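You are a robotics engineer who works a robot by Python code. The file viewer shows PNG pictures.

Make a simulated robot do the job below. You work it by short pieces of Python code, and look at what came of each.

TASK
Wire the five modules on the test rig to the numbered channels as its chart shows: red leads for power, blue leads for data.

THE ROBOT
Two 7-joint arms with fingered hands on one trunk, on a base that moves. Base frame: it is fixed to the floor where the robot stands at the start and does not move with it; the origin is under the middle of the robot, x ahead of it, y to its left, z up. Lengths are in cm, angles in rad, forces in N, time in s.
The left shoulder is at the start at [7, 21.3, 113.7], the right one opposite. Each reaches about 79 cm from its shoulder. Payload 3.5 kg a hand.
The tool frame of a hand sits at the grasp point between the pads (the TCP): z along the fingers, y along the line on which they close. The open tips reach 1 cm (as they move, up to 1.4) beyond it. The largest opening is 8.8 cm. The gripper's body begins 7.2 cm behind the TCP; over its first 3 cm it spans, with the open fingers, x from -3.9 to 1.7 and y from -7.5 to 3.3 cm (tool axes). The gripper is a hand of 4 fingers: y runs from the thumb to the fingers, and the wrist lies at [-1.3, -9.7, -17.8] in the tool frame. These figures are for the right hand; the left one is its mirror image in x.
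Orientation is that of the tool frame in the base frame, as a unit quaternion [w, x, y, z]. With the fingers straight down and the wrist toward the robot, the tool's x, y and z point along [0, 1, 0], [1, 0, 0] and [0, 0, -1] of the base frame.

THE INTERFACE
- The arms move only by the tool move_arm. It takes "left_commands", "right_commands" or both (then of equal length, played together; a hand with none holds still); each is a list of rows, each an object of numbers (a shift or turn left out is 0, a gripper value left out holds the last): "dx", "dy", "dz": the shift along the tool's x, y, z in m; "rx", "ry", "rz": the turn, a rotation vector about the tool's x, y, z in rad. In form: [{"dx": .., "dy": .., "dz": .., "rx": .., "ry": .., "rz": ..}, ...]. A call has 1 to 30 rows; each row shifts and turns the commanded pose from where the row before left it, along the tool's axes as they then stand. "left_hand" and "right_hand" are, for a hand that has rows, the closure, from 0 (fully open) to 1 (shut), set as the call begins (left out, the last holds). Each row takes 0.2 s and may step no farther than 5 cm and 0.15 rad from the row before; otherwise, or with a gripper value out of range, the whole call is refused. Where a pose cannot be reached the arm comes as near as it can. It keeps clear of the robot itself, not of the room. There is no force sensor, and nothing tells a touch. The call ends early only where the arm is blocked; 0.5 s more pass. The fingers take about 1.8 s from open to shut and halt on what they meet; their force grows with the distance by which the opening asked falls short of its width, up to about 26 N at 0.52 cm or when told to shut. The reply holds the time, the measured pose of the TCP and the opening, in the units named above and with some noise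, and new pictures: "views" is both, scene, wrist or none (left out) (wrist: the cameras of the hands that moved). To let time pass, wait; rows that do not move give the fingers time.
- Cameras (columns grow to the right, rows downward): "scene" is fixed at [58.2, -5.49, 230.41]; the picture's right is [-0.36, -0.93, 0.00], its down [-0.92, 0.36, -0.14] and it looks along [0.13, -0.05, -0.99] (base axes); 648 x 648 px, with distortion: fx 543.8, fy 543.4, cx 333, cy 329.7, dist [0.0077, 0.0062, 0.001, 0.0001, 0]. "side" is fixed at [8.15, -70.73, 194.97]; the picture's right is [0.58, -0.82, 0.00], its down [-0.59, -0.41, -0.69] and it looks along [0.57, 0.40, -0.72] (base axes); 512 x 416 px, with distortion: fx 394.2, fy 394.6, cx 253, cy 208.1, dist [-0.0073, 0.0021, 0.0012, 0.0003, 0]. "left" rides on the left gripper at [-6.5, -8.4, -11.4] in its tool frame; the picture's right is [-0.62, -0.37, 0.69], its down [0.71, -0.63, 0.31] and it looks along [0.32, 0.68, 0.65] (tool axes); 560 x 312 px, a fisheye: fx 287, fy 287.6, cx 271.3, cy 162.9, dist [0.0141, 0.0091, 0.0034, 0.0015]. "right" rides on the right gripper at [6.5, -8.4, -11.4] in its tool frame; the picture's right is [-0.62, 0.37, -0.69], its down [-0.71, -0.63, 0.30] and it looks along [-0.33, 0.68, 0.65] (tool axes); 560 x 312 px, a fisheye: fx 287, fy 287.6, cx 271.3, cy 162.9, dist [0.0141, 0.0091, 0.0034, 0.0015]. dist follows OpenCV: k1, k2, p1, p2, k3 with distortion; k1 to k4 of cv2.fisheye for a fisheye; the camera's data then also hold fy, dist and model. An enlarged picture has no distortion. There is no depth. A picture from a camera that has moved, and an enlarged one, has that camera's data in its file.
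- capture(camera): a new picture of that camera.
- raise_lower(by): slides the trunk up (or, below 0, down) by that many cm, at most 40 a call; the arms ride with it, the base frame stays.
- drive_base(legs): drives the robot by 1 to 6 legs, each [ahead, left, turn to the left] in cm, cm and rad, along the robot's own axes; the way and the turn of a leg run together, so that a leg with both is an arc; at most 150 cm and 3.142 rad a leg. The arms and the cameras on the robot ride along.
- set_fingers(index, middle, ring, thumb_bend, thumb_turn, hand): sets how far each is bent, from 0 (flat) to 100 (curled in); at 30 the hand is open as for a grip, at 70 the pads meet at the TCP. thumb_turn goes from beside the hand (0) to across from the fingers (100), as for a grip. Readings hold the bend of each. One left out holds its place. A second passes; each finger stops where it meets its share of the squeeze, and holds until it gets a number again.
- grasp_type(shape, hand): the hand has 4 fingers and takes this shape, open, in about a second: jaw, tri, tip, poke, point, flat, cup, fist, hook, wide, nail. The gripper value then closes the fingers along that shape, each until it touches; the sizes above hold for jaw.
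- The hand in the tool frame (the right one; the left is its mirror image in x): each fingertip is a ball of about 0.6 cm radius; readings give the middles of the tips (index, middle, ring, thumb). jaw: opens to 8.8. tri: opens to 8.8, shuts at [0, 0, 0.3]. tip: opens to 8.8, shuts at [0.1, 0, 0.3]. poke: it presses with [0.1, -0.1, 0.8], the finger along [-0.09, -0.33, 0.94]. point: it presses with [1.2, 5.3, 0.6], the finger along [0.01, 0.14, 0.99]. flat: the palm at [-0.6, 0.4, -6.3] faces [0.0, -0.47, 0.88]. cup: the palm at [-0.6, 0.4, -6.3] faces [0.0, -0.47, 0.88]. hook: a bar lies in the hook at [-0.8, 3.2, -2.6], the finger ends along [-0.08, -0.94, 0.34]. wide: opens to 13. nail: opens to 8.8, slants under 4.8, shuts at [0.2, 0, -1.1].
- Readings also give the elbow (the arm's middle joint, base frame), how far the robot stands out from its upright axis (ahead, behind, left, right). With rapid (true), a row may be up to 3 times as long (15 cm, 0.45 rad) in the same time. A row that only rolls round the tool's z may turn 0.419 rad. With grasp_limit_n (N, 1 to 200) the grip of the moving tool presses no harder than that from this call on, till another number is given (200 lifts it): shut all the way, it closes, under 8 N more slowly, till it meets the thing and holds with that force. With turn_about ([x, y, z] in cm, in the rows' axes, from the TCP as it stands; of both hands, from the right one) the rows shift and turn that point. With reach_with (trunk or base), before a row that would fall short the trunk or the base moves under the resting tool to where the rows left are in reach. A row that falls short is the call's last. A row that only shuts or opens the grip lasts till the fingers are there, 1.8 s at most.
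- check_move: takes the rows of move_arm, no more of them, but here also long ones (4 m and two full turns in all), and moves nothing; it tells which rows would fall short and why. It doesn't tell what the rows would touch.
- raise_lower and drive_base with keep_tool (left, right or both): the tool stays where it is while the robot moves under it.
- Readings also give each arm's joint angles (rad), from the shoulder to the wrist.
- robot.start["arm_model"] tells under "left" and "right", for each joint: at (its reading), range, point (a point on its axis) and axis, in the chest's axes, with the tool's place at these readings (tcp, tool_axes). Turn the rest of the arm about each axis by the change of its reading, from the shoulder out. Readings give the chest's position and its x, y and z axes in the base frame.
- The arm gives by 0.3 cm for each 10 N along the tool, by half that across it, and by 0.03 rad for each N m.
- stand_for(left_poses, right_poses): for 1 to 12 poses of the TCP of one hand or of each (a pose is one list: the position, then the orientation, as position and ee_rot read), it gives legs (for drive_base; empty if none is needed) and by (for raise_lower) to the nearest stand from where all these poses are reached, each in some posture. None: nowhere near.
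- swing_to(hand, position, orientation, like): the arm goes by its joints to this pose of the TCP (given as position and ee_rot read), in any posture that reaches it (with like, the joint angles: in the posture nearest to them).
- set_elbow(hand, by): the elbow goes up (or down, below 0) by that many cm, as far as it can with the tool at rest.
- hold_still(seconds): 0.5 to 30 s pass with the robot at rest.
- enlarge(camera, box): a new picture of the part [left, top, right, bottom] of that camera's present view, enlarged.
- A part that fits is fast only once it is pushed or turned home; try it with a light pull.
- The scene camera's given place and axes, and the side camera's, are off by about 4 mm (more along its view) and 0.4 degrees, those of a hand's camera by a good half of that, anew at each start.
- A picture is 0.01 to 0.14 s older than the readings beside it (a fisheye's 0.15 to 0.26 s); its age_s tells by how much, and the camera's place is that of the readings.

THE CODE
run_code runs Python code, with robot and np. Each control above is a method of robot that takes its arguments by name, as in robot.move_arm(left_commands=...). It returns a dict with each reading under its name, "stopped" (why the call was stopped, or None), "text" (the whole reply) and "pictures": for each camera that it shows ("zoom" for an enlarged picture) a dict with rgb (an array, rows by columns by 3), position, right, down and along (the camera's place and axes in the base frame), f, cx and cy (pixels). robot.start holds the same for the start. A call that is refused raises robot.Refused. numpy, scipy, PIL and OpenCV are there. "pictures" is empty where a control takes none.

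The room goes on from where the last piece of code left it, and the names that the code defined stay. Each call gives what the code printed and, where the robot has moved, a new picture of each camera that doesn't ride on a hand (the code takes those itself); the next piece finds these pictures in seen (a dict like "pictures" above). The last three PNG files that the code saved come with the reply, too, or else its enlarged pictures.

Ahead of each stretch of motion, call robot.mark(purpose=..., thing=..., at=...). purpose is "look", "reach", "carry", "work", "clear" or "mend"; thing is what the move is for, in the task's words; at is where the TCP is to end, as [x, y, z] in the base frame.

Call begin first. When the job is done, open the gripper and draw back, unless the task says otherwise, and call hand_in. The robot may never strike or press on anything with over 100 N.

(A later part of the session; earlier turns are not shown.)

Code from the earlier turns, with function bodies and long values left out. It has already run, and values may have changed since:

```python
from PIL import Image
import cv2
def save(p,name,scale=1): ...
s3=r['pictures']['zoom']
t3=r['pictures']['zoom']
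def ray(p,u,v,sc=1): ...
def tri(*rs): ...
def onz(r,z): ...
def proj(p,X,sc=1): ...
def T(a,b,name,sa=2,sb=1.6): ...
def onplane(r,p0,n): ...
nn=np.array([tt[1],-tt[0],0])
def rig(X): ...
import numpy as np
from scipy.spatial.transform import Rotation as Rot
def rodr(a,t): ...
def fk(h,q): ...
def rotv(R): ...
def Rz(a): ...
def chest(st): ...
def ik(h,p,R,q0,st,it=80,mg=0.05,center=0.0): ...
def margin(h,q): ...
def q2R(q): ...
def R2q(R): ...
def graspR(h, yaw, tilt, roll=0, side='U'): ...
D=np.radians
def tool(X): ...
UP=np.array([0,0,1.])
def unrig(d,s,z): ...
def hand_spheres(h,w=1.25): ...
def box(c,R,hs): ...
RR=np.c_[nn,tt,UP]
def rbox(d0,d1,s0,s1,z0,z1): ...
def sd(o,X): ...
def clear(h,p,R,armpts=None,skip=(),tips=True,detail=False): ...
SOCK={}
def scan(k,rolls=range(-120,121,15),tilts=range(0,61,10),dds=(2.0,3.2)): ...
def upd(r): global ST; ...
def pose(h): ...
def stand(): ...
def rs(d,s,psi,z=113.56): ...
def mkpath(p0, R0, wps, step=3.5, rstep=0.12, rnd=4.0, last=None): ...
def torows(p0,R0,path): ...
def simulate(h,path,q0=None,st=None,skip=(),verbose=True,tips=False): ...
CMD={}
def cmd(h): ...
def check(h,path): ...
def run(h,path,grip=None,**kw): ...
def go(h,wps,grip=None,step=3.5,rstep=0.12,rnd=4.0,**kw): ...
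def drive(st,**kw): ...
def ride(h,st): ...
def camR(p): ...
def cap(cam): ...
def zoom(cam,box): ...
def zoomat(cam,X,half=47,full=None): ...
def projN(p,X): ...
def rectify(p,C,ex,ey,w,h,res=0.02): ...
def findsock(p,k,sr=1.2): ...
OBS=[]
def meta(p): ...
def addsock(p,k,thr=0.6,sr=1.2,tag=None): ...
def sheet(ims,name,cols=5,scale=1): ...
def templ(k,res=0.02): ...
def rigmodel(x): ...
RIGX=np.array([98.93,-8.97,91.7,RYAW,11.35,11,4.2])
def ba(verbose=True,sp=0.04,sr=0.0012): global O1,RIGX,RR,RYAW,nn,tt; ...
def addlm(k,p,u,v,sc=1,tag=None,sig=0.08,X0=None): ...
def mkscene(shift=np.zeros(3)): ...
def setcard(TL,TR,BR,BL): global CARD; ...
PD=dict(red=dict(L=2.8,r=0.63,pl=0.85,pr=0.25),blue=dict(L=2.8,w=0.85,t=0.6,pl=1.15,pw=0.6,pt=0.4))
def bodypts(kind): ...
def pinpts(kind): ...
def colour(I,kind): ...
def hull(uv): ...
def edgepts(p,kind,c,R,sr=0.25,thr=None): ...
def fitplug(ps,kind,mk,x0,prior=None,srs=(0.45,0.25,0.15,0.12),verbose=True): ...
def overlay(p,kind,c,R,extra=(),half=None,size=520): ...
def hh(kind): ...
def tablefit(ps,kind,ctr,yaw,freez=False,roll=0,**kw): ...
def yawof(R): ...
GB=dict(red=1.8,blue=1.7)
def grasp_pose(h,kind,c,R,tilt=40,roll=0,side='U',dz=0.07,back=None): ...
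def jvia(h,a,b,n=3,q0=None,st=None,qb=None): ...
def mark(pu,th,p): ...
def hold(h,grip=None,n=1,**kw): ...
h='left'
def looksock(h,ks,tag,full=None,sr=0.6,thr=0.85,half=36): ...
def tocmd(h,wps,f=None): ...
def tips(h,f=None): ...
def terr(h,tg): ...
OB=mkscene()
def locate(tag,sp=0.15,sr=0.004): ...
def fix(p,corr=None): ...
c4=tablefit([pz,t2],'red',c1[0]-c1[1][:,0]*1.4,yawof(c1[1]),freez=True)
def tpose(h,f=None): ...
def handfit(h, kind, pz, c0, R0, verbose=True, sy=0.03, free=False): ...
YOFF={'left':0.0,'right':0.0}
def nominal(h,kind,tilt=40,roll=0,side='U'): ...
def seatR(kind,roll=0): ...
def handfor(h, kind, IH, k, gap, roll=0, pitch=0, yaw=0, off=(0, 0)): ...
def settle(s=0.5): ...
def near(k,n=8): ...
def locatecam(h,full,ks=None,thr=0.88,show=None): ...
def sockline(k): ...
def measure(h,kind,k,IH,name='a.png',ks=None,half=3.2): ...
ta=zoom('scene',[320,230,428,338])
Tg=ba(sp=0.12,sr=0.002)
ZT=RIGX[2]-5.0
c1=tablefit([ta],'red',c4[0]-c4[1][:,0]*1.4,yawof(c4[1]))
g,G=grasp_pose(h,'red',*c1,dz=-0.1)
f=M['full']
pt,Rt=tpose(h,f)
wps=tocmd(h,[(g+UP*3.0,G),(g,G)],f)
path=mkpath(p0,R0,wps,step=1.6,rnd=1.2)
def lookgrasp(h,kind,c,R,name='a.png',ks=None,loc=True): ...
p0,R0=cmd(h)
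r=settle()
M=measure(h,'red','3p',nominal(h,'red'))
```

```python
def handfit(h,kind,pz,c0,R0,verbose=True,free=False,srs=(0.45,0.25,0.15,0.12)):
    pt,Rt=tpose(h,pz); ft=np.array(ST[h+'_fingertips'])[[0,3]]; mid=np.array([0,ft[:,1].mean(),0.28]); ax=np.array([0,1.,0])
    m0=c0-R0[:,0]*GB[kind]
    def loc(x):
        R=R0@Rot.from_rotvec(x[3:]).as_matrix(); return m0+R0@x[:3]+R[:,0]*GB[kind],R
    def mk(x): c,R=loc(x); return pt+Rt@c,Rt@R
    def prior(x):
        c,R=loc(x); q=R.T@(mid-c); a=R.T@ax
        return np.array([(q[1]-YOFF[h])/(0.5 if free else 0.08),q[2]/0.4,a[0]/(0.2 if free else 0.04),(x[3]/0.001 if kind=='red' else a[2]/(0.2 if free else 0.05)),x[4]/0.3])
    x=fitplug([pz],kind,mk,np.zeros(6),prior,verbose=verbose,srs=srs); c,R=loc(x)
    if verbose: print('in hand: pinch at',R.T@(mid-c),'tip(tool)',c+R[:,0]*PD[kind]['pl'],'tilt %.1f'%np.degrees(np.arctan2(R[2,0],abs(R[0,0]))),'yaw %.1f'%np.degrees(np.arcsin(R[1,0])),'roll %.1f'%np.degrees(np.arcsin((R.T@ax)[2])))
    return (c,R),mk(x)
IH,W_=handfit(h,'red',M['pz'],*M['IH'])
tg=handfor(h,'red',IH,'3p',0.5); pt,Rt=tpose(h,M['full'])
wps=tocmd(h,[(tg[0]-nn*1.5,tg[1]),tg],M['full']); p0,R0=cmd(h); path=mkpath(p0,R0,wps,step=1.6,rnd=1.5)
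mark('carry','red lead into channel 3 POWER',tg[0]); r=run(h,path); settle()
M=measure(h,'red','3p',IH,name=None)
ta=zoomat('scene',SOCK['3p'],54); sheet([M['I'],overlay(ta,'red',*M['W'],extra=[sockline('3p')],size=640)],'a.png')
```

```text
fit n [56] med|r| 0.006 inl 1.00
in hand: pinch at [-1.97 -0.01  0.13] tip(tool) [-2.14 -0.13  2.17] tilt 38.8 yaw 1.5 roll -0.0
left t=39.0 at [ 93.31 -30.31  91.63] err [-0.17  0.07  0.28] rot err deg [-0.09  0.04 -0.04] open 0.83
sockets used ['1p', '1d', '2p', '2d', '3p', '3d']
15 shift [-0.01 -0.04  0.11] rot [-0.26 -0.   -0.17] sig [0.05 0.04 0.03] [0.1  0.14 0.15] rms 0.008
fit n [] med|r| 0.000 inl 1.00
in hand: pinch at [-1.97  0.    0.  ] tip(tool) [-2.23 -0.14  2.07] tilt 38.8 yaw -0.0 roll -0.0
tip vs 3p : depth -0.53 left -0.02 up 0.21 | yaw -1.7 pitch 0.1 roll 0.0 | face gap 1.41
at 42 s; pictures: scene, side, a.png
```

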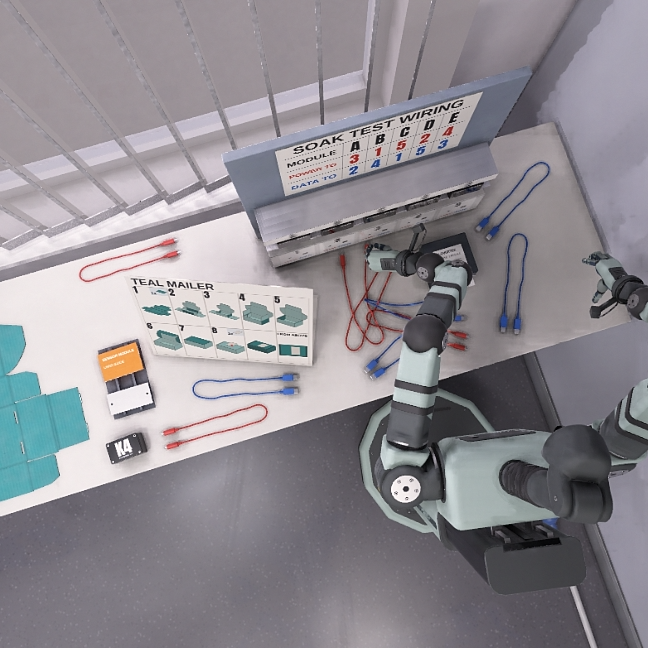

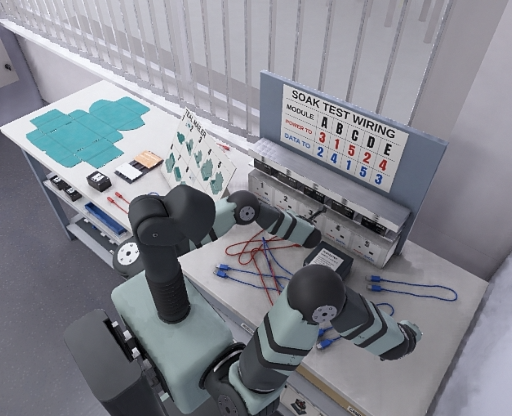

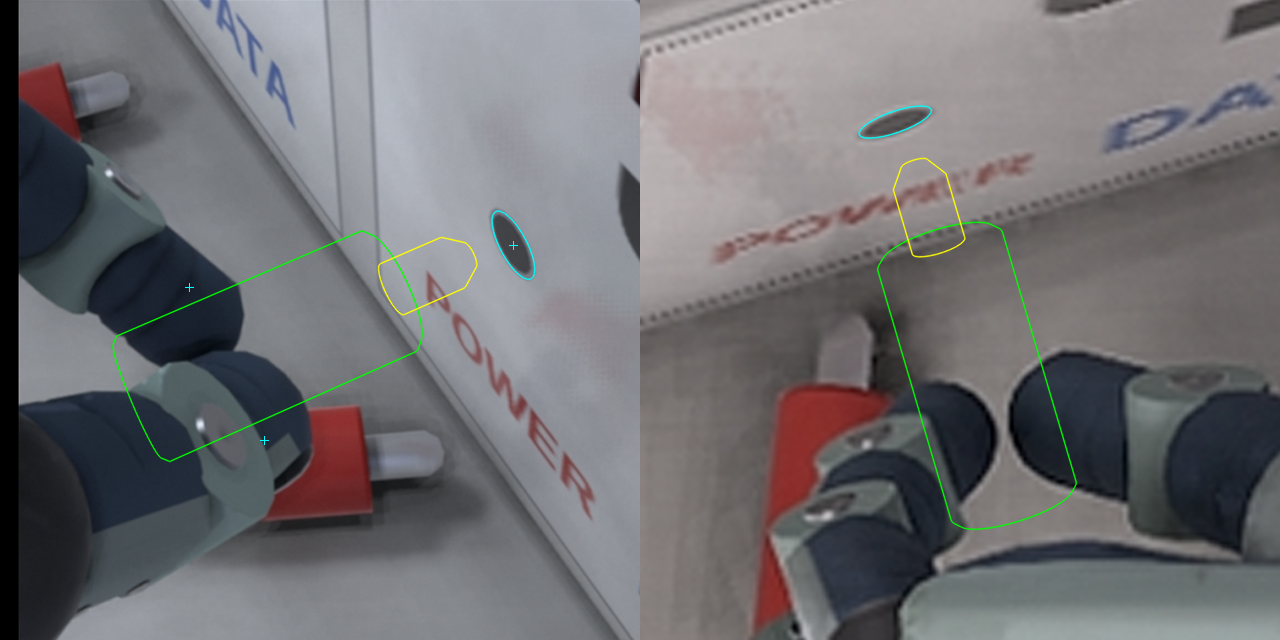

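```python
print(ST['left_opening'],ST['left_fingertips'])
ta=zoom('scene',[320,230,440,350]); save(ta,'c.png',1.4)
mark('mend','red lead for module A power, first plug',CMD[h][0])
r=upd(robot.grasp_type(shape='nail',hand='left')); print(r['left_opening'],r['left_fingertips'],r['left_bend'])
r=hold(h,0.72); r=settle(); print(r['left_opening'],r['left_fingertips'],r['left_bend'])
full=cap(h); p,R=tpose(h,full); wa=zoomat(h,p-R[:,2]*1.0,70,full); save(wa,'a.png',1.7)
tb=zoomat('scene',p,54); Image.fromarray(tb['rgb'][170:480,170:480]).resize((930,930),Image.LANCZOS).save('b.png')
```

```text
0.84 [[-0.11, 0.88, 0.46], [0.89, -0.16, -4.52], [2.1, -0.47, -5.26], [-0.14, -1.16, 0.22]]
8.19 [[-0.03, 4.84, 0.22], [0.85, -0.26, -4.01], [2.03, -0.67, -4.72], [0.0, -4.96, 0.16]] [31.0, 93.0, 95.0, 33.0, 98.0]
open 2.6 tips [-0.13, 1.85, -1.13] [-0.05, -1.82, -1.25] None
2.46 [[-0.13, 1.85, -1.13], [0.83, -0.28, -4.03], [2.15, -0.64, -4.59], [-0.05, -1.82, -1.25]] [70.0, 93.0, 95.0, 50.0, 100.0]
at 46 s; pictures: scene, side, c.png, a.png, b.png
```

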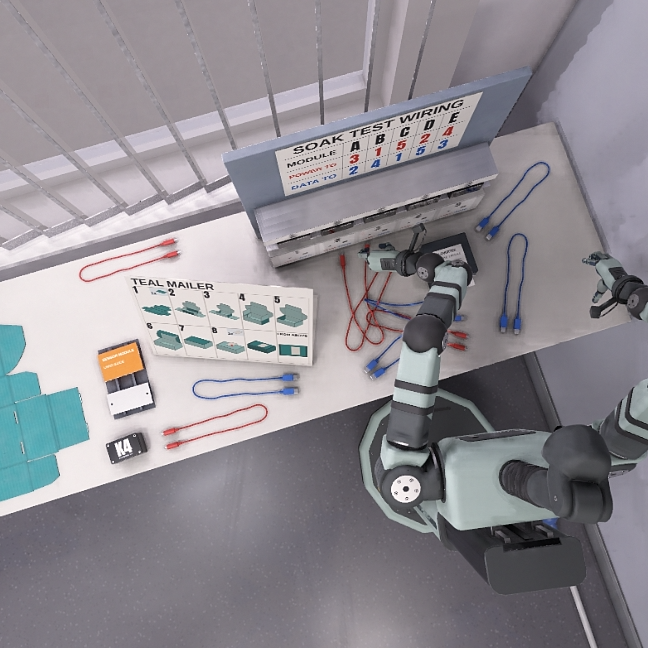

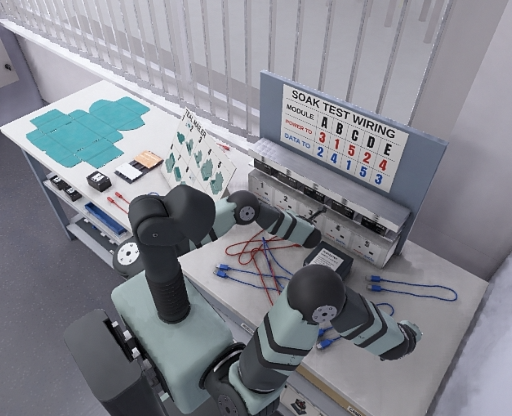

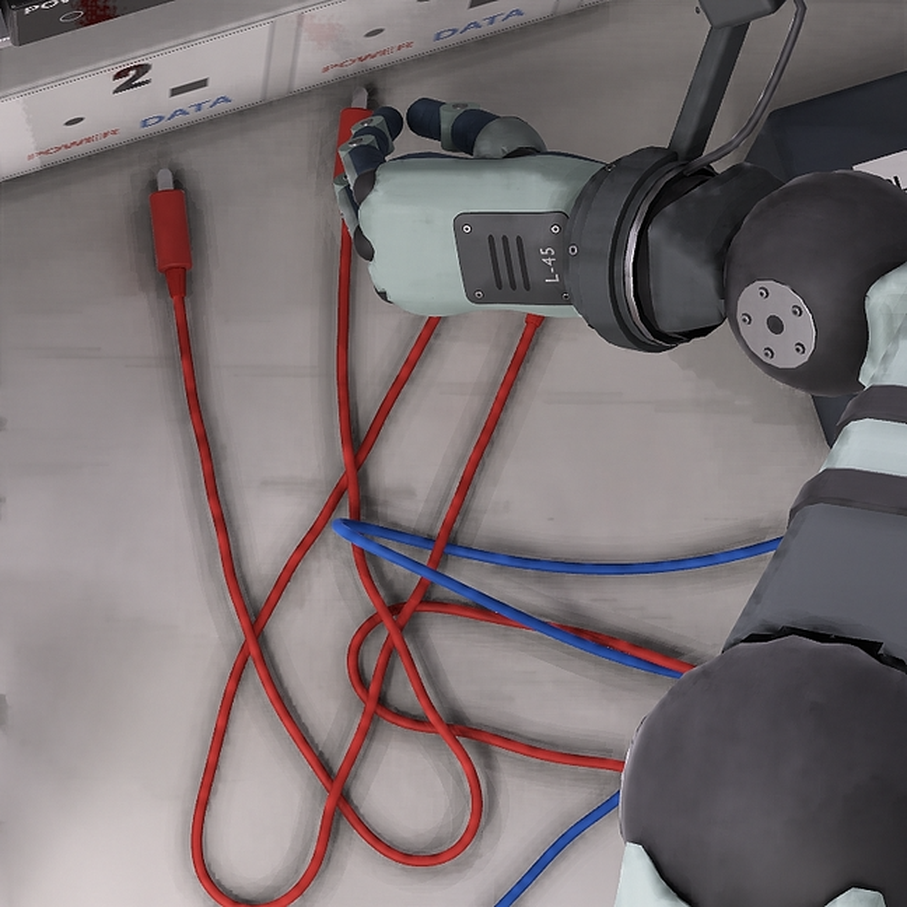

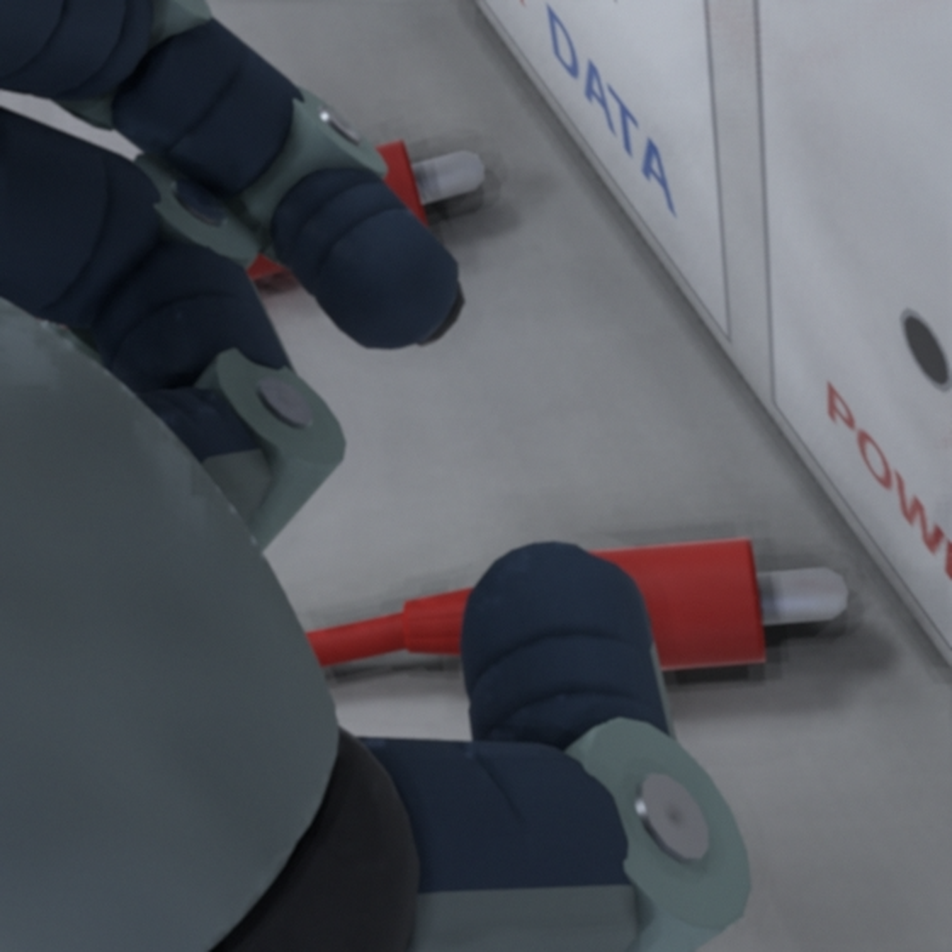

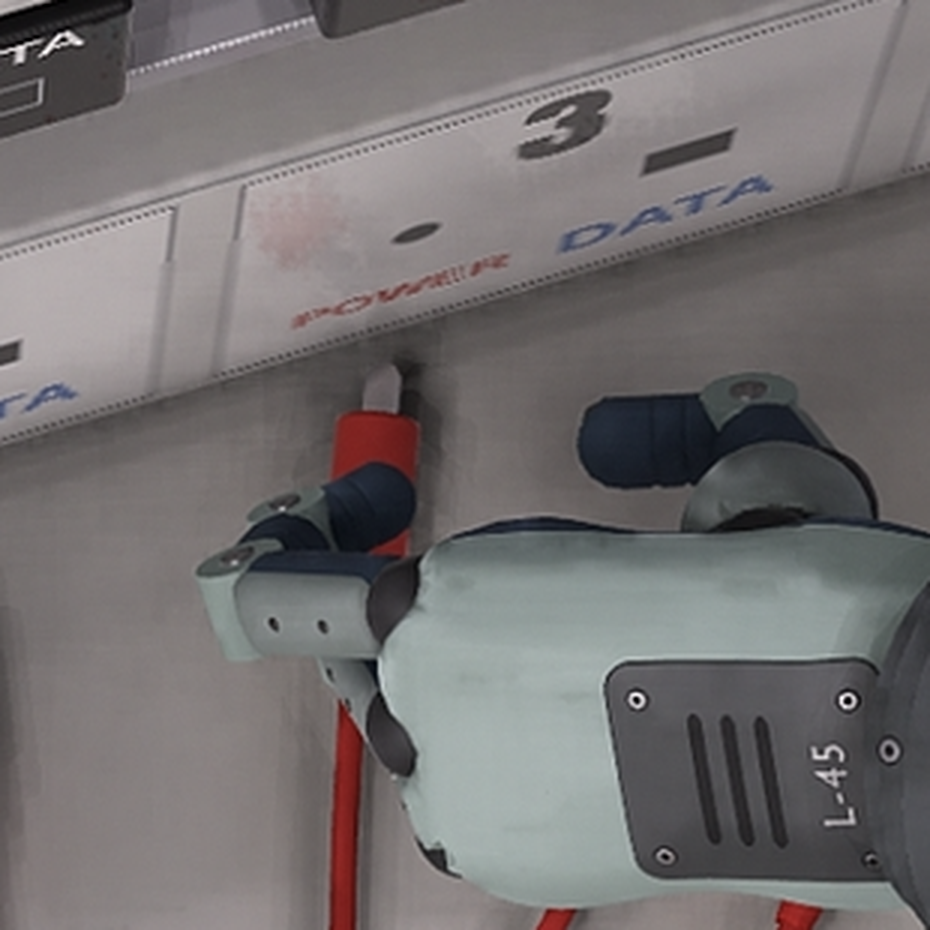

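```python
MIDZ={'tip':0.28,'nail':-1.18,'tri':0.28,'jaw':0.28}
def grasp_pose(h,kind,c,R,tilt=40,roll=0,side='U',dz=0.07,back=None,shape=None):
    G=graspR(h,yawof(R),D(tilt),D(roll),side); m=c-R[:,0]*(back or GB[kind])+UP*dz; return m-G@np.array([0,0,MIDZ[shape or ST[h+'_shape']]]),G
def handfit(h,kind,pz,c0,R0,verbose=True,free=False,srs=(0.45,0.25,0.15,0.12),more=()):
    pt,Rt=tpose(h,pz); ft=np.array(ST[h+'_fingertips'])[[0,3]]; mid=np.array([0,ft[:,1].mean(),MIDZ[ST[h+'_shape']]]); ax=np.array([0,1.,0])
    m0=c0-R0[:,0]*GB[kind]
    def loc(x):
        R=R0@Rot.from_rotvec(x[3:]).as_matrix(); return m0+R0@x[:3]+R[:,0]*GB[kind],R
    def mk(x): c,R=loc(x); return pt+Rt@c,Rt@R
    def prior(x):
        c,R=loc(x); q=R.T@(mid-c); a=R.T@ax
        return np.array([(q[1]-YOFF[h])/(0.5 if free else 0.08),q[2]/0.4,a[0]/(0.2 if free else 0.04),(x[3]/0.001 if kind=='red' else a[2]/(0.2 if free else 0.05)),x[4]/0.3])
    x=fitplug([pz]+list(more),kind,mk,np.zeros(6),prior,verbose=verbose,srs=srs); c,R=loc(x)
    if verbose: print('in hand: pinch at',R.T@(mid-c),'tip(tool)',c+R[:,0]*PD[kind]['pl'],'tilt %.1f'%np.degrees(np.arctan2(R[2,0],abs(R[0,0]))),'yaw %.1f'%np.degrees(np.arcsin(R[1,0])),'roll %.1f'%np.degrees(np.arcsin((R.T@ax)[2])))
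    return (c,R),mk(x)
def nominal(h,kind,tilt=40,roll=0,side='U'):
    R=graspR(h,0,D(tilt),D(roll) if kind=='blue' else 0,side).T
    return np.array([0,0,MIDZ[ST[h+'_shape']]])+R[:,0]*GB[kind],R
full=cap(h); locatecam(h,full); wa['dx']=full['dx']
c0=onz(ray(fix(wa),640,604,1.7),ZT+0.65)
c1=tablefit([wa,ta],'red',c0,D(-21)); print(rig(c1[0]))
g,G=grasp_pose(h,'red',*c1,tilt=34,dz=0.0); print(g,clear(h,g,G,detail=True,tips=False))
p0,R0=cmd(h); wps=tocmd(h,[(g+UP*2.5,G),(g,G)],full); path=mkpath(p0,R0,wps,step=1.6,rnd=1.2)
mark('mend','red lead for module A power, first plug',g)
r=run(h,path); r=settle(); print(r['left_fingertips'])
L_=lookgrasp(h,'red',*c1); terr_=tpose(h,L_['full'])[0]-g; print(terr_)
```

```text
sockets used ['1p', '1d', '2p', '2d', '3p', '3d']
16 shift [ 0.01 -0.04  0.07] rot [-0.2  -0.01 -0.14] sig [0.05 0.04 0.03] [0.1  0.14 0.15] rms 0.008
fit n [41, 37] med|r| 0.008 inl 0.99
red centre [ 94.33 -29.29  86.78] yaw -27.8 pitch -0.0
[  1.42 -21.24  86.78]
[ 94.56 -29.41  85.8 ] {'table': 0.1, 'rig': 1.4}
left t=47.5 at [ 94.47 -29.26  85.87] err [-0.17  0.23  0.25] rot err deg [-0.21 -0.07 -0.05] open 2.46
[[-0.13, 1.85, -1.13], [0.73, -0.29, -4.0], [2.15, -0.64, -4.59], [-0.05, -1.82, -1.25]]
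sockets used ['1d', '2p', '2d', '3p', '3d']
17 shift [ 0.05 -0.1  -0.04] rot [-0.09  0.   -0.09] sig [0.03 0.04 0.03] [0.16 0.12 0.14] rms 0.003
fit n [69] med|r| 0.005 inl 1.00
red centre [ 94.36 -29.26  86.78] yaw -26.4 pitch -0.0
tips in plug frame [array([-1.53,  1.79,  0.06]), array([-1.75, -1.87,  0.12])]
[ 0.08 -0.07  0.03]
at 48 s; pictures: scene, side, a.png
```

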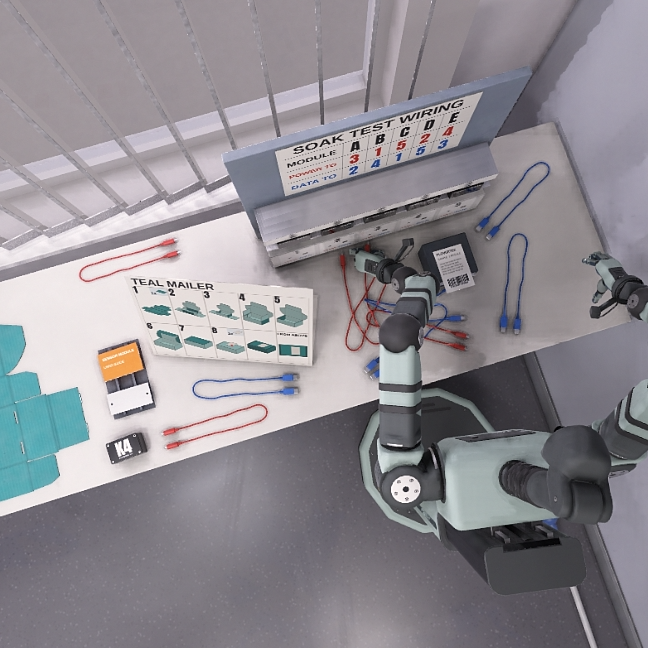

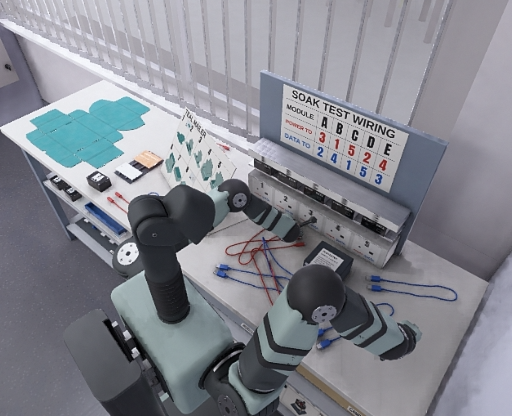

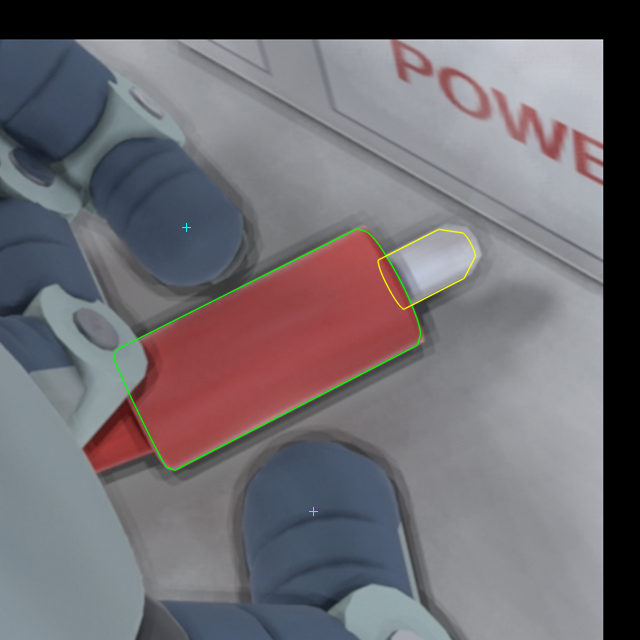

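```python
p0,R0=cmd(h); r=run(h,[(p0-UP*0.15,R0)])
r=hold(h,1.0,grasp_limit_n=5); print(r['time'])
p0,R0=cmd(h); mark('carry','red lead into channel 3 POWER',p0+UP*2.4)
r=run(h,[(p0+UP*d-nn*e,R0) for d,e in ((0.6,0),(1.4,0.2),(2.2,0.5))]); r=settle(); print(r['time'],r['left_opening'],r['left_fingertips'][0],r['left_fingertips'][3])
def quick(h,IH):
    f=FULL[h]; pt,Rt=tpose(h,f); c=pt+Rt@IH[0]; R=Rt@IH[1]; return zoomat(h,c-R[:,0]*0.9,58,f)
FULL={h:full}
IH=nominal(h,'red',34); Z=[quick(h,IH)]
for i in range(2):
    r=settle(1.0); print(r['time'],r['left_opening'],r['left_fingertips'][0],r['left_fingertips'][3]); Z.append(quick(h,IH))
ims=[]
for z in Z:
    IH2,W=handfit(h,'red',z,*IH); ims.append(overlay(z,'red',*W,size=420,half=2.8))
sheet(ims,'a.png',3)
```

```text
left t=48.5 at [ 94.38 -29.38  85.89] err [-0.26  0.11  0.42] rot err deg [-0.18 -0.08 -0.16] open 2.46
open 1.05 tips [-0.33, 1.04, -1.07] [-0.17, -1.26, -1.21] None
49.9
left t=50.9 at [ 93.91 -29.51  87.9 ] err [-0.23 -0.06  0.23] rot err deg [-0.29 -0.05 -0.19] open 0.98
51.4 0.98 [-0.33, 1.04, -1.07] [-0.17, -1.26, -1.21]
52.4 0.98 [-0.33, 1.04, -1.07] [-0.17, -1.26, -1.21]
53.4 0.98 [-0.33, 1.04, -1.07] [-0.17, -1.26, -1.21]
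fit n [62] med|r| 0.003 inl 0.96
in hand: pinch at [-1.73 -0.04 -0.03] tip(tool) [-2.31 -0.25  0.02] tilt 28.0 yaw -4.0 roll 0.2
fit n [62] med|r| 0.003 inl 0.96
in hand: pinch at [-1.73 -0.04 -0.02] tip(tool) [-2.31 -0.25  0.02] tilt 28.0 yaw -4.0 roll 0.2
fit n [62] med|r| 0.003 inl 0.96
in hand: pinch at [-1.73 -0.04 -0.02] tip(tool) [-2.31 -0.25  0.02] tilt 28.0 yaw -4.0 roll 0.2
at 53 s; pictures: scene, side, a.png
```

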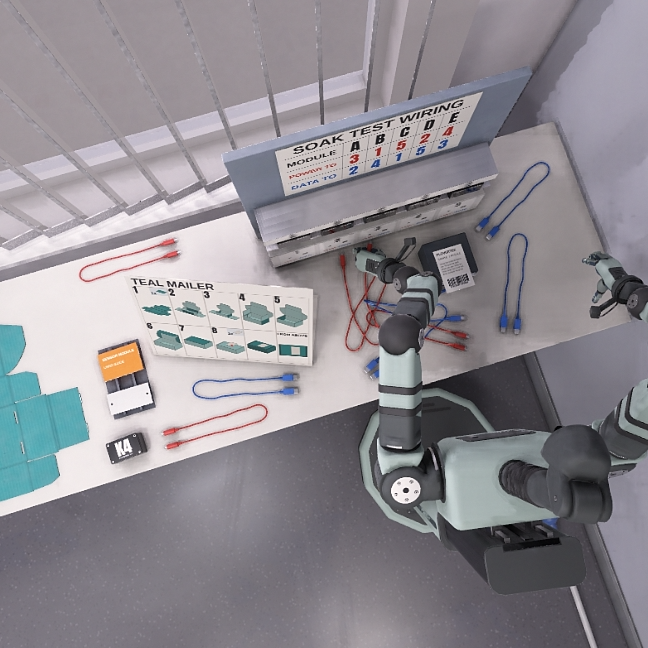

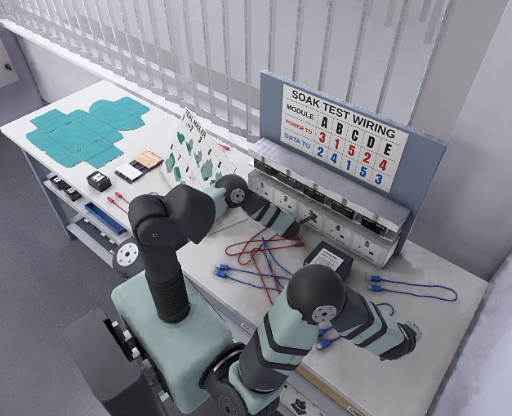

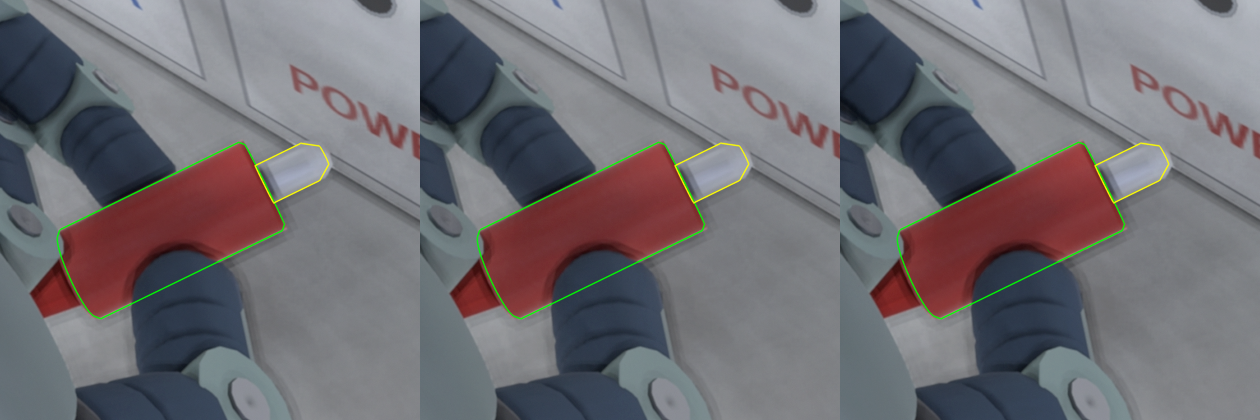

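```python
for nm,a,b in [('shelf top corner',(750,487),(863,477)),('shelf bottom corner',(746,503),(857,493)),('base top corner',(695,605),(813,564)),('E bottom right',(647,435),(775,528)),('E bottom left',(369,290),(474,609)),('bar top',(822,308),(942,367)),('bar bottom',(793,387),(910,416)),('bar back',(970,118),(833,60))]:
    X,e=tri(ray(fix(s3),*a,2),ray(fix(t3),*b,1.6)); print(nm,rig(X),e)
full=cap(h); locatecam(h,full); pt,Rt=tpose(h,full); pz=zoomat(h,pt+Rt@IH2[0],58,full); pz['dx']=full['dx']
ts=zoomat('scene',pt,54)
IH,W=handfit(h,'red',pz,*IH2); IH,W=handfit(h,'red',pz,*IH,more=[ts])
camc=pt+Rt@np.array([-6.86,-9.15,-12.12]); Rcam=camR(fix(full)); cube=np.array([[a,b,c] for a in(-1,1) for b in(-1,1) for c in(-1,1)])*1.1
def cubeov(p,size=500,half=3.5):
    q=fix(p); cen=projN(q,camc); ppc=p['f']/((camc-q['position'])@q['along']); k=size/(2*half*ppc); Mx=np.array([[k,0,size/2-k*cen[0]],[0,k,size/2-k*cen[1]]]); I=cv2.warpAffine(p['rgb'],Mx,(size,size),flags=cv2.INTER_CUBIC); I=(255*(I/255.)**0.6).astype(np.uint8)
    uv=(projN(q,camc+cube@Rcam.T)-cen)*k+size/2; cv2.polylines(I,[(uv[hull(uv)]*16).astype(np.int32)],True,(0,255,0),1,cv2.LINE_AA,4); return I
sheet([overlay(ts,'red',*W,size=500),cubeov(zoomat('scene',camc,54)),cubeov(zoomat('side',camc,43))],'a.png',3)
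```

```text
shelf top corner [ -0.54 -53.03 100.78] [0.043, 0.043]
shelf bottom corner [ -0.42 -53.04 100.2 ] [0.042, 0.042]
base top corner [ -0.15 -52.9   96.09] [0.003, 0.003]
E bottom right [  0.2  -50.24 101.36] [0.064, 0.064]
E bottom left [ -0.08 -42.16 100.97] [0.004, 0.004]
bar top [ -0.47 -53.   107.8 ] [0.015, 0.015]
bar bottom [ -0.46 -53.07 104.84] [0.006, 0.006]
bar back [ -8.84 -53.06 107.86] [0.012, 0.012]
sockets used ['1p', '1d', '2p', '2d', '3p', '3d']
18 shift [ 0.02 -0.11  0.01] rot [ 0.01 -0.01 -0.01] sig [0.03 0.04 0.03] [0.15 0.11 0.13] rms 0.006
fit n [62] med|r| 0.002 inl 0.96
in hand: pinch at [-1.72 -0.05 -0.02] tip(tool) [-2.31 -0.24  0.02] tilt 28.1 yaw -4.0 roll 0.2
fit n [62, 45] med|r| 0.007 inl 0.91
in hand: pinch at [-1.74  0.01 -0.11] tip(tool) [-2.38 -0.35 -0.11] tilt 26.6 yaw -4.9 roll 0.3
at 53 s; pictures: a.png
```

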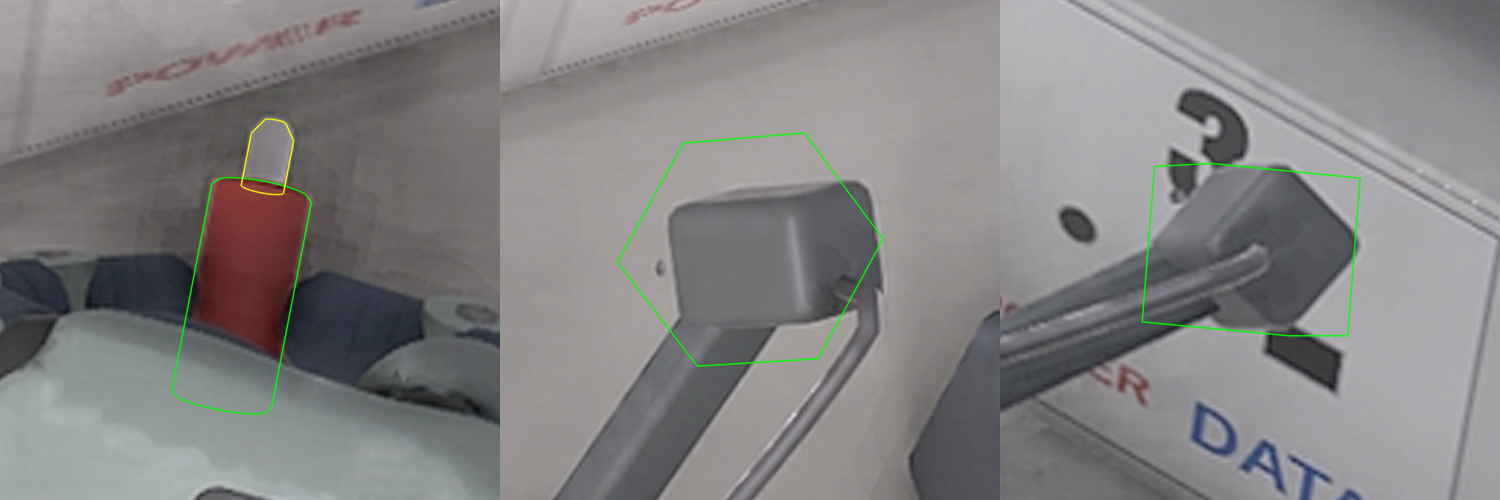

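```python
def hand_spheres(h,w=1.25,shape='nail'):
    S=[]
    def chain(ps,rs,n=3):
        for (a,b,ra,rb) in zip(ps[:-1],ps[1:],rs[:-1],rs[1:]):
            for t in np.linspace(0,1,n+1): S.append([*(np.array(a)*(1-t)+np.array(b)*t),ra*(1-t)+rb*t])
    if shape=='nail':
        chain([(0,w,-1.15),(-0.2,w+1.3,-1.7),(-0.45,w*0.6+2.6,-3.1),(-0.7,2.0,-5.7)],[.55,.62,.68,.85])
        chain([(0,-w,-1.2),(-0.2,-w-1.9,-1.75),(-0.4,-w*0.6-2.9,-4.0),(-0.6,-3.1,-5.5),(-0.5,-2.6,-7.5)],[.58,.75,.9,1.4,1.3])
    else:
        chain([(0,w,0.3),(-0.15,w+0.9,-0.7),(-0.4,w*0.6+2.3,-2.5),(-0.7,2.3,-5.7)],[.55,.65,.7,.85])
        chain([(0,-w,0.3),(-0.2,-w-0.9,-1.2),(-0.4,-w*0.6-2.2,-3.8),(-0.6,-2.9,-5.5),(-0.5,-2.6,-7.5)],[.6,.8,.9,1.4,1.3])
    chain([(0.75,-0.3,-4.0),(0.8,0.3,-2.7),(0.9,2.3,-2.7),(1.1,2.2,-5.6)],[.55,.6,.68,.85])
    chain([(2.1,-0.6,-4.6),(2.3,0.0,-3.3),(2.6,2.0,-3.3),(3.0,1.9,-6)],[.55,.6,.68,.85])
    for x in (-0.3,1.2,2.7): chain([(x,1.5,-6.5),(x,-3.5,-10)],[1.25,1.4],4)
    for a in np.arange(0,6.28,0.45):
        S.append([*(np.array([1.26,-4.6,-11.0])+2.5*(np.cos(a)*np.array([1,0,0])+np.sin(a)*np.array([0,0.8,-0.6]))),0.9])
    chain([(1.26,-6.38,-13.39),(1.26,-9.69,-17.79)],[3.0,3.1],2)
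    chain([(-2,-6.5,-12),(-6.75,-9.2,-12.25)],[.65,.65],4); S.append([-6.75,-9.2,-12.25,1.2]); S.append([-5.5,-10,-13.3,0.4])
    S=np.array(S,float)
    if h=='right': S[:,0]*=-1
    return S
HS={k:hand_spheres(k) for k in ('left','right')}
def rigboxes():
    OB['table']=rbox(42.5,-17.7,-83,140,82,ZT)
    OB['rig']=rbox(0,-8.7,-53,4.8,ZT,96.15); OB['rigtop']=rbox(-0.45,-8.8,-53,4.8,100.2,107.85)
    for i in range(5): OB['mod%d'%i]=rbox(0.05,-6,1.9-11*i,-6.2-11*i,100.8,104.85)
    OB['printer']=rbox(7.3,18.8,-33.7,-45.6,ZT,93.5); OB['label']=rbox(10,21.7,-35.8,-43.6,93.0,93.8)
rigboxes()
for yw,pi in ((0,0),(-4,-3.5),(-4,-5)):
    tg=handfor(h,'red',IH,'3p',-0.9,yaw=yw,pitch=pi); print(clear(h,*tg,detail=True))
tg=handfor(h,'red',IH,'3p',0.6,yaw=-4,pitch=-4)
wps=tocmd(h,[(tg[0]-nn*1.0,tg[1]),tg],full); p0,R0=cmd(h); path=mkpath(p0,R0,wps,step=1.6,rnd=1.0)
print(check(h,path+[(path[-1][0]+nn*1.8,path[-1][1])]))
mark('carry','red lead into channel 3 POWER',tg[0]); r=run(h,path); settle()
def measure(h,kind,k,IH,name='a.png',ks=None,half=2.8,scene=True,side=False):
    full=cap(h); FULL[h]=full; locatecam(h,full,ks); pt,Rt=tpose(h,full); c=pt+Rt@IH[0]; R=Rt@IH[1]
    pz=zoomat(h,c-R[:,0]*0.6,58,full); pz['dx']=full['dx']
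    def rep(W,lab):
        c,R=W; tip=c+R[:,0]*PD[kind]['pl']; e=RR.T@(tip-SOCK[k]); a=RR.T@R
        print(lab,'tip vs',k,': depth %.2f left %.2f up %.2f'%tuple(e),'| yaw %.1f pitch %.1f roll %.1f'%(np.degrees(np.arcsin(a[1,0])),np.degrees(np.arcsin(a[2,0])),np.degrees(np.arcsin(a[2,1]))),'| face gap %.2f'%(-nn@(c-SOCK[k]))); return e
    IH2,W=handfit(h,kind,pz,*IH); e=rep(W,'wrist'); out=dict(IH=IH2,W=W,full=full,pz=pz,e=e)
    ims=[overlay(pz,kind,*W,extra=[sockline(k),SOCK[k]],size=560,half=half)]
    for cam in ['scene']*scene+['side']*side:
        ts=zoomat(cam,SOCK[k],54 if cam=='scene' else 43); ims.append(overlay(ts,kind,*W,extra=[sockline(k)],size=560,half=half)); out[cam]=ts
    more=[out[c] for c in('scene','side') if c in out]
    if more:
        out['IHb'],out['Wb']=handfit(h,kind,pz,*IH2,more=more,verbose=False,srs=(0.3,0.2,0.15)); out['eb']=rep(out['Wb'],'both ')
    if name: sheet(ims,name,3)
    return out
M=measure(h,'red','3p',IH)
```

```text
{'table': 4.3, 'rig': 0.8, 'printer': 5.5, 'rigtop': -0.9, 'mod1': 5.9, 'mod2': 1.6, 'mod3': -1.1}
{'table': 4.1, 'rig': 1.0, 'printer': 5.7, 'rigtop': 0.5, 'mod2': 1.7, 'mod3': 0.1}
{'table': 4.1, 'rig': 1.0, 'printer': 5.5, 'rigtop': 0.9, 'mod2': 1.8, 'mod3': 0.4}
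every row is in reach
left 
left t=55.6 at [ 94.22 -30.05  89.79] err [-0.13  0.14  0.06] rot err deg [-0.35  0.39 -0.11] open 0.98
sockets used ['2p', '3p', '3d']
19 shift [-0.08 -0.03  0.01] rot [-0.    0.04  0.03] sig [0.05 0.05 0.04] [0.15 0.17 0.16] rms 0.001
fit n [53] med|r| 0.003 inl 0.97
in hand: pinch at [-1.76 -0.03 -0.  ] tip(tool) [-2.48 -0.34 -0.33] tilt 19.0 yaw -5.8 roll 1.0
wrist tip vs 3p : depth -0.71 left 0.20 up 0.23 | yaw -4.8 pitch 11.3 roll -0.2 | face gap 1.57
both  tip vs 3p : depth -0.76 left 0.06 up 0.43 | yaw -6.9 pitch 14.4 roll 0.2 | face gap 1.61
at 58 s; pictures: scene, side, a.png
```

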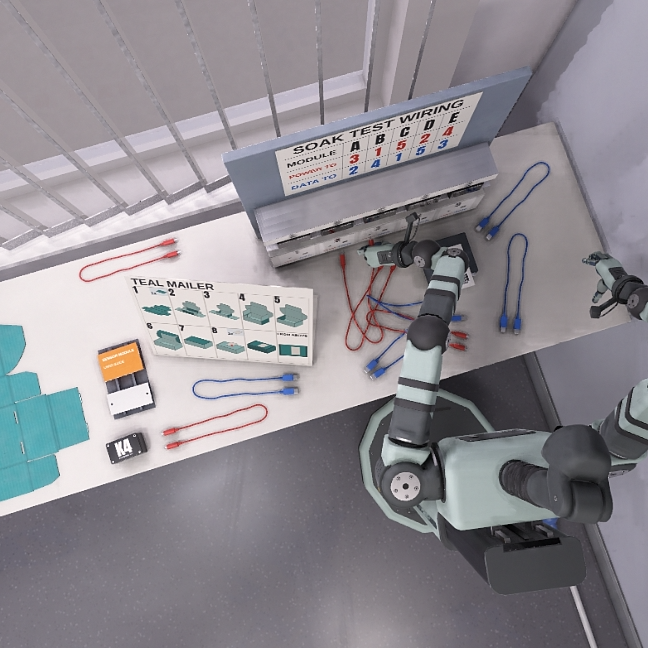

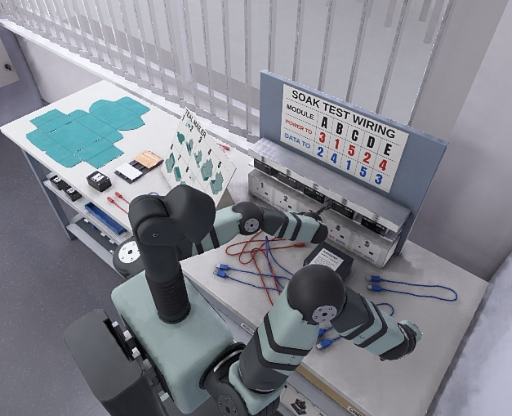

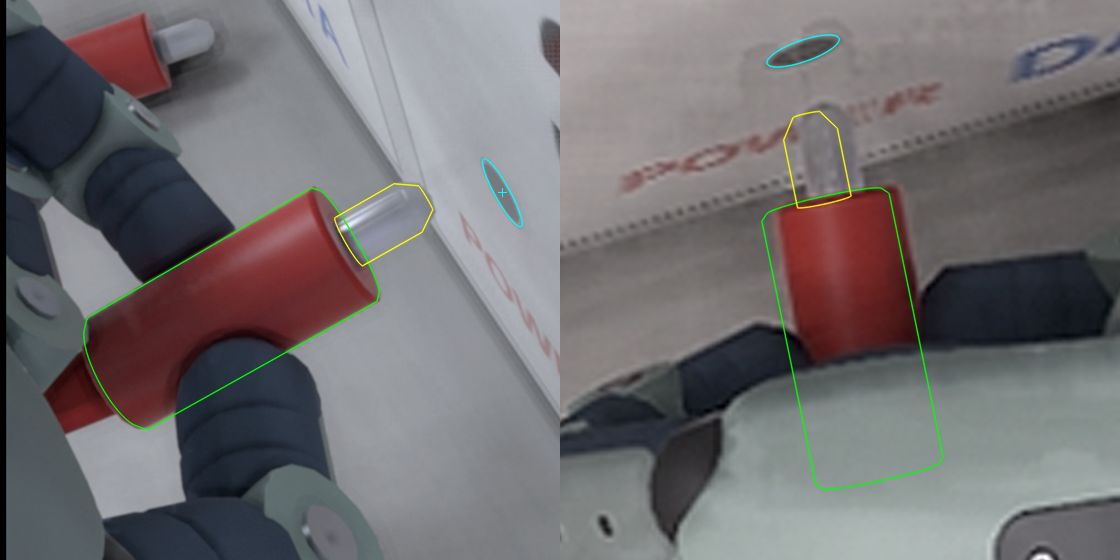

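```python
IH=M['IHb']; print(np.degrees(np.arctan2(IH[1][2,0],abs(IH[1][0,0]))))
t1_=handfor(h,'red',IH,'3p',0.35,yaw=-6,pitch=-10.5); t2_=handfor(h,'red',IH,'3p',-0.25,yaw=-6,pitch=-10.5)
print(clear(h,*t2_,detail=True))
wps=tocmd(h,[t1_,t2_],M['full']); p0,R0=cmd(h); path=mkpath(p0,R0,wps[:1],step=0.5)+mkpath(*wps[0],wps[1:],step=0.3)
mark('work','red lead into channel 3 POWER',t2_[0]); r=run(h,path); settle()
M=measure(h,'red','3p',IH,ks=['1p','1d','2p','2d','3d'])
```

```text
15.819084400221211
{'table': 3.8, 'rig': 1.6, 'printer': 5.9, 'rigtop': 0.1, 'mod2': 1.2, 'mod3': -0.1}
left t=59.3 at [ 95.15 -30.35  89.48] err [-0.08  0.03  0.05] rot err deg [-0.26 -0.59  0.04] open 0.95
sockets used ['3d']
20 shift [-0.02 -0.03 -0.01] rot [-0.02  0.01  0.  ] sig [0.06 0.07 0.14] [0.22 0.22 0.23] rms 0.000
fit n [46] med|r| 0.004 inl 1.00
in hand: pinch at [-1.54 -0.01  0.04] tip(tool) [-2.29 -0.17 -0.39] tilt 18.1 yaw -3.2 roll 1.2
wrist tip vs 3p : depth 0.18 left 0.21 up -0.36 | yaw -1.4 pitch 9.0 roll -2.2 | face gap 0.69
both  tip vs 3p : depth 0.14 left -0.01 up -0.05 | yaw -4.6 pitch 13.7 roll -1.5 | face gap 0.71
at 60 s; pictures: scene, side, a.png
```

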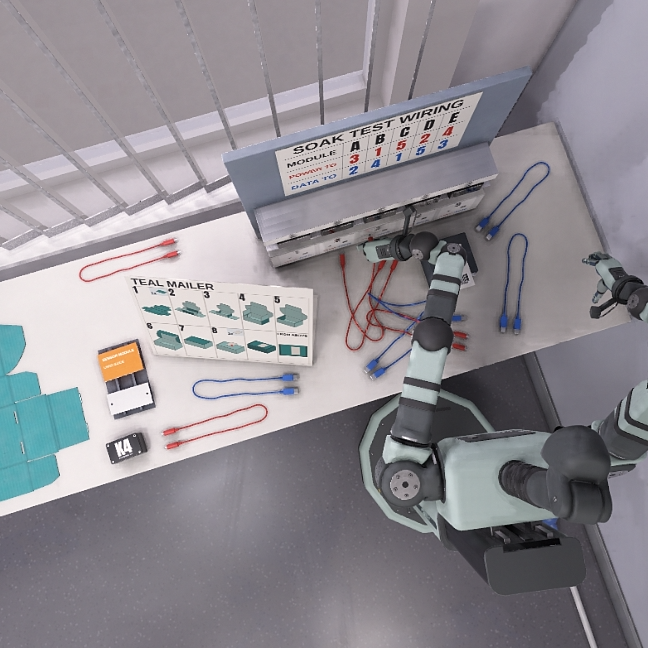

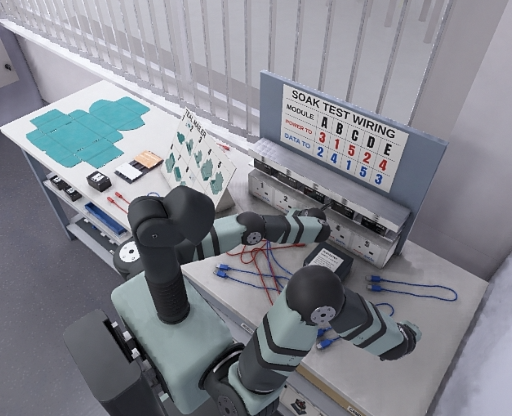

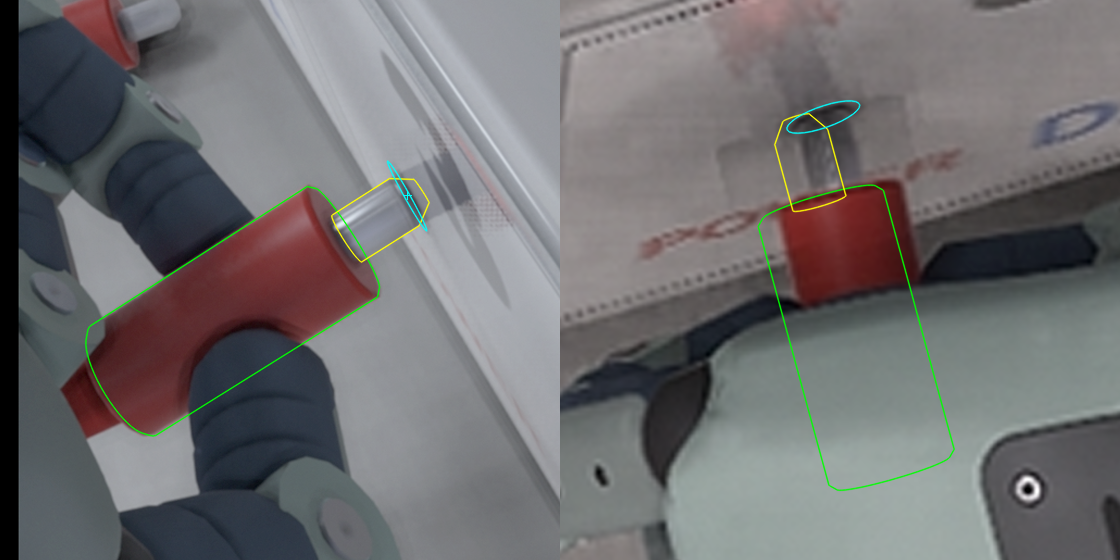

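```python
def retilt(h,kind,IH,tilt):
    c,R=IH; mid=np.array([0,0,MIDZ[ST[h+'_shape']]]); m=c+R[:,0]*(R[:,0]@(mid-c)); cur=np.arctan2(R[2,0],abs(R[0,0])); Q=rodr(np.array([0,1.,0]),(D(tilt)-cur)*(1 if R[0,0]<0 else -1))
    return m+Q@(c-m),Q@R
IHn=retilt(h,'red',M['IHb'],33); print(IHn[1][:,0])
t3_=handfor(h,'red',IHn,'3p',-0.25,yaw=-2.5); print(clear(h,*t3_,detail=True), clear(h,t3_[0]+nn*0.9,t3_[1],detail=True))
print(RR.T@(t3_[0]+t3_[1]@[0,0,-1.18]-t2_[0]-t2_[1]@[0,0,-1.18]))
pc,Rc_=cmd(h); dp=pc-t2_[0]; dR=Rc_@t2_[1].T
path=mkpath(pc,Rc_,[(t3_[0]+dp,dR@t3_[1])],step=0.2,rstep=0.03)
r=run(h,path); settle()
M=measure(h,'red','3p',M['IHb'],ks=['1p','1d','2p','2d','3d'])
```

```text
[-0.83 -0.11  0.54]
{'table': 4.4, 'rig': 1.4, 'printer': 5.2, 'rigtop': 1.2, 'mod2': 2.1, 'mod3': 0.7} {'table': 4.4, 'rig': 0.5, 'printer': 5.2, 'rigtop': 0.3, 'mod2': 1.7, 'mod3': -0.2}
[ 0.14 -0.17  0.49]
left t=61.4 at [ 95.35 -30.28  89.96] err [-0.13  0.23 -0.02] rot err deg [-0.25  0.08 -0.12] open 0.9
sockets used []
fit n [56] med|r| 0.005 inl 0.98
in hand: pinch at [-1.43 -0.02  0.04] tip(tool) [-2.   -0.38 -0.08] tilt 28.0 yaw -8.9 roll -0.4
wrist tip vs 3p : depth 0.07 left 0.01 up -0.02 | yaw -4.9 pitch 5.1 roll 1.3 | face gap 0.80
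both  tip vs 3p : depth 0.16 left 0.07 up -0.12 | yaw 0.1 pitch -2.2 roll 1.1 | face gap 0.72
at 62 s; pictures: scene, side, a.png
```

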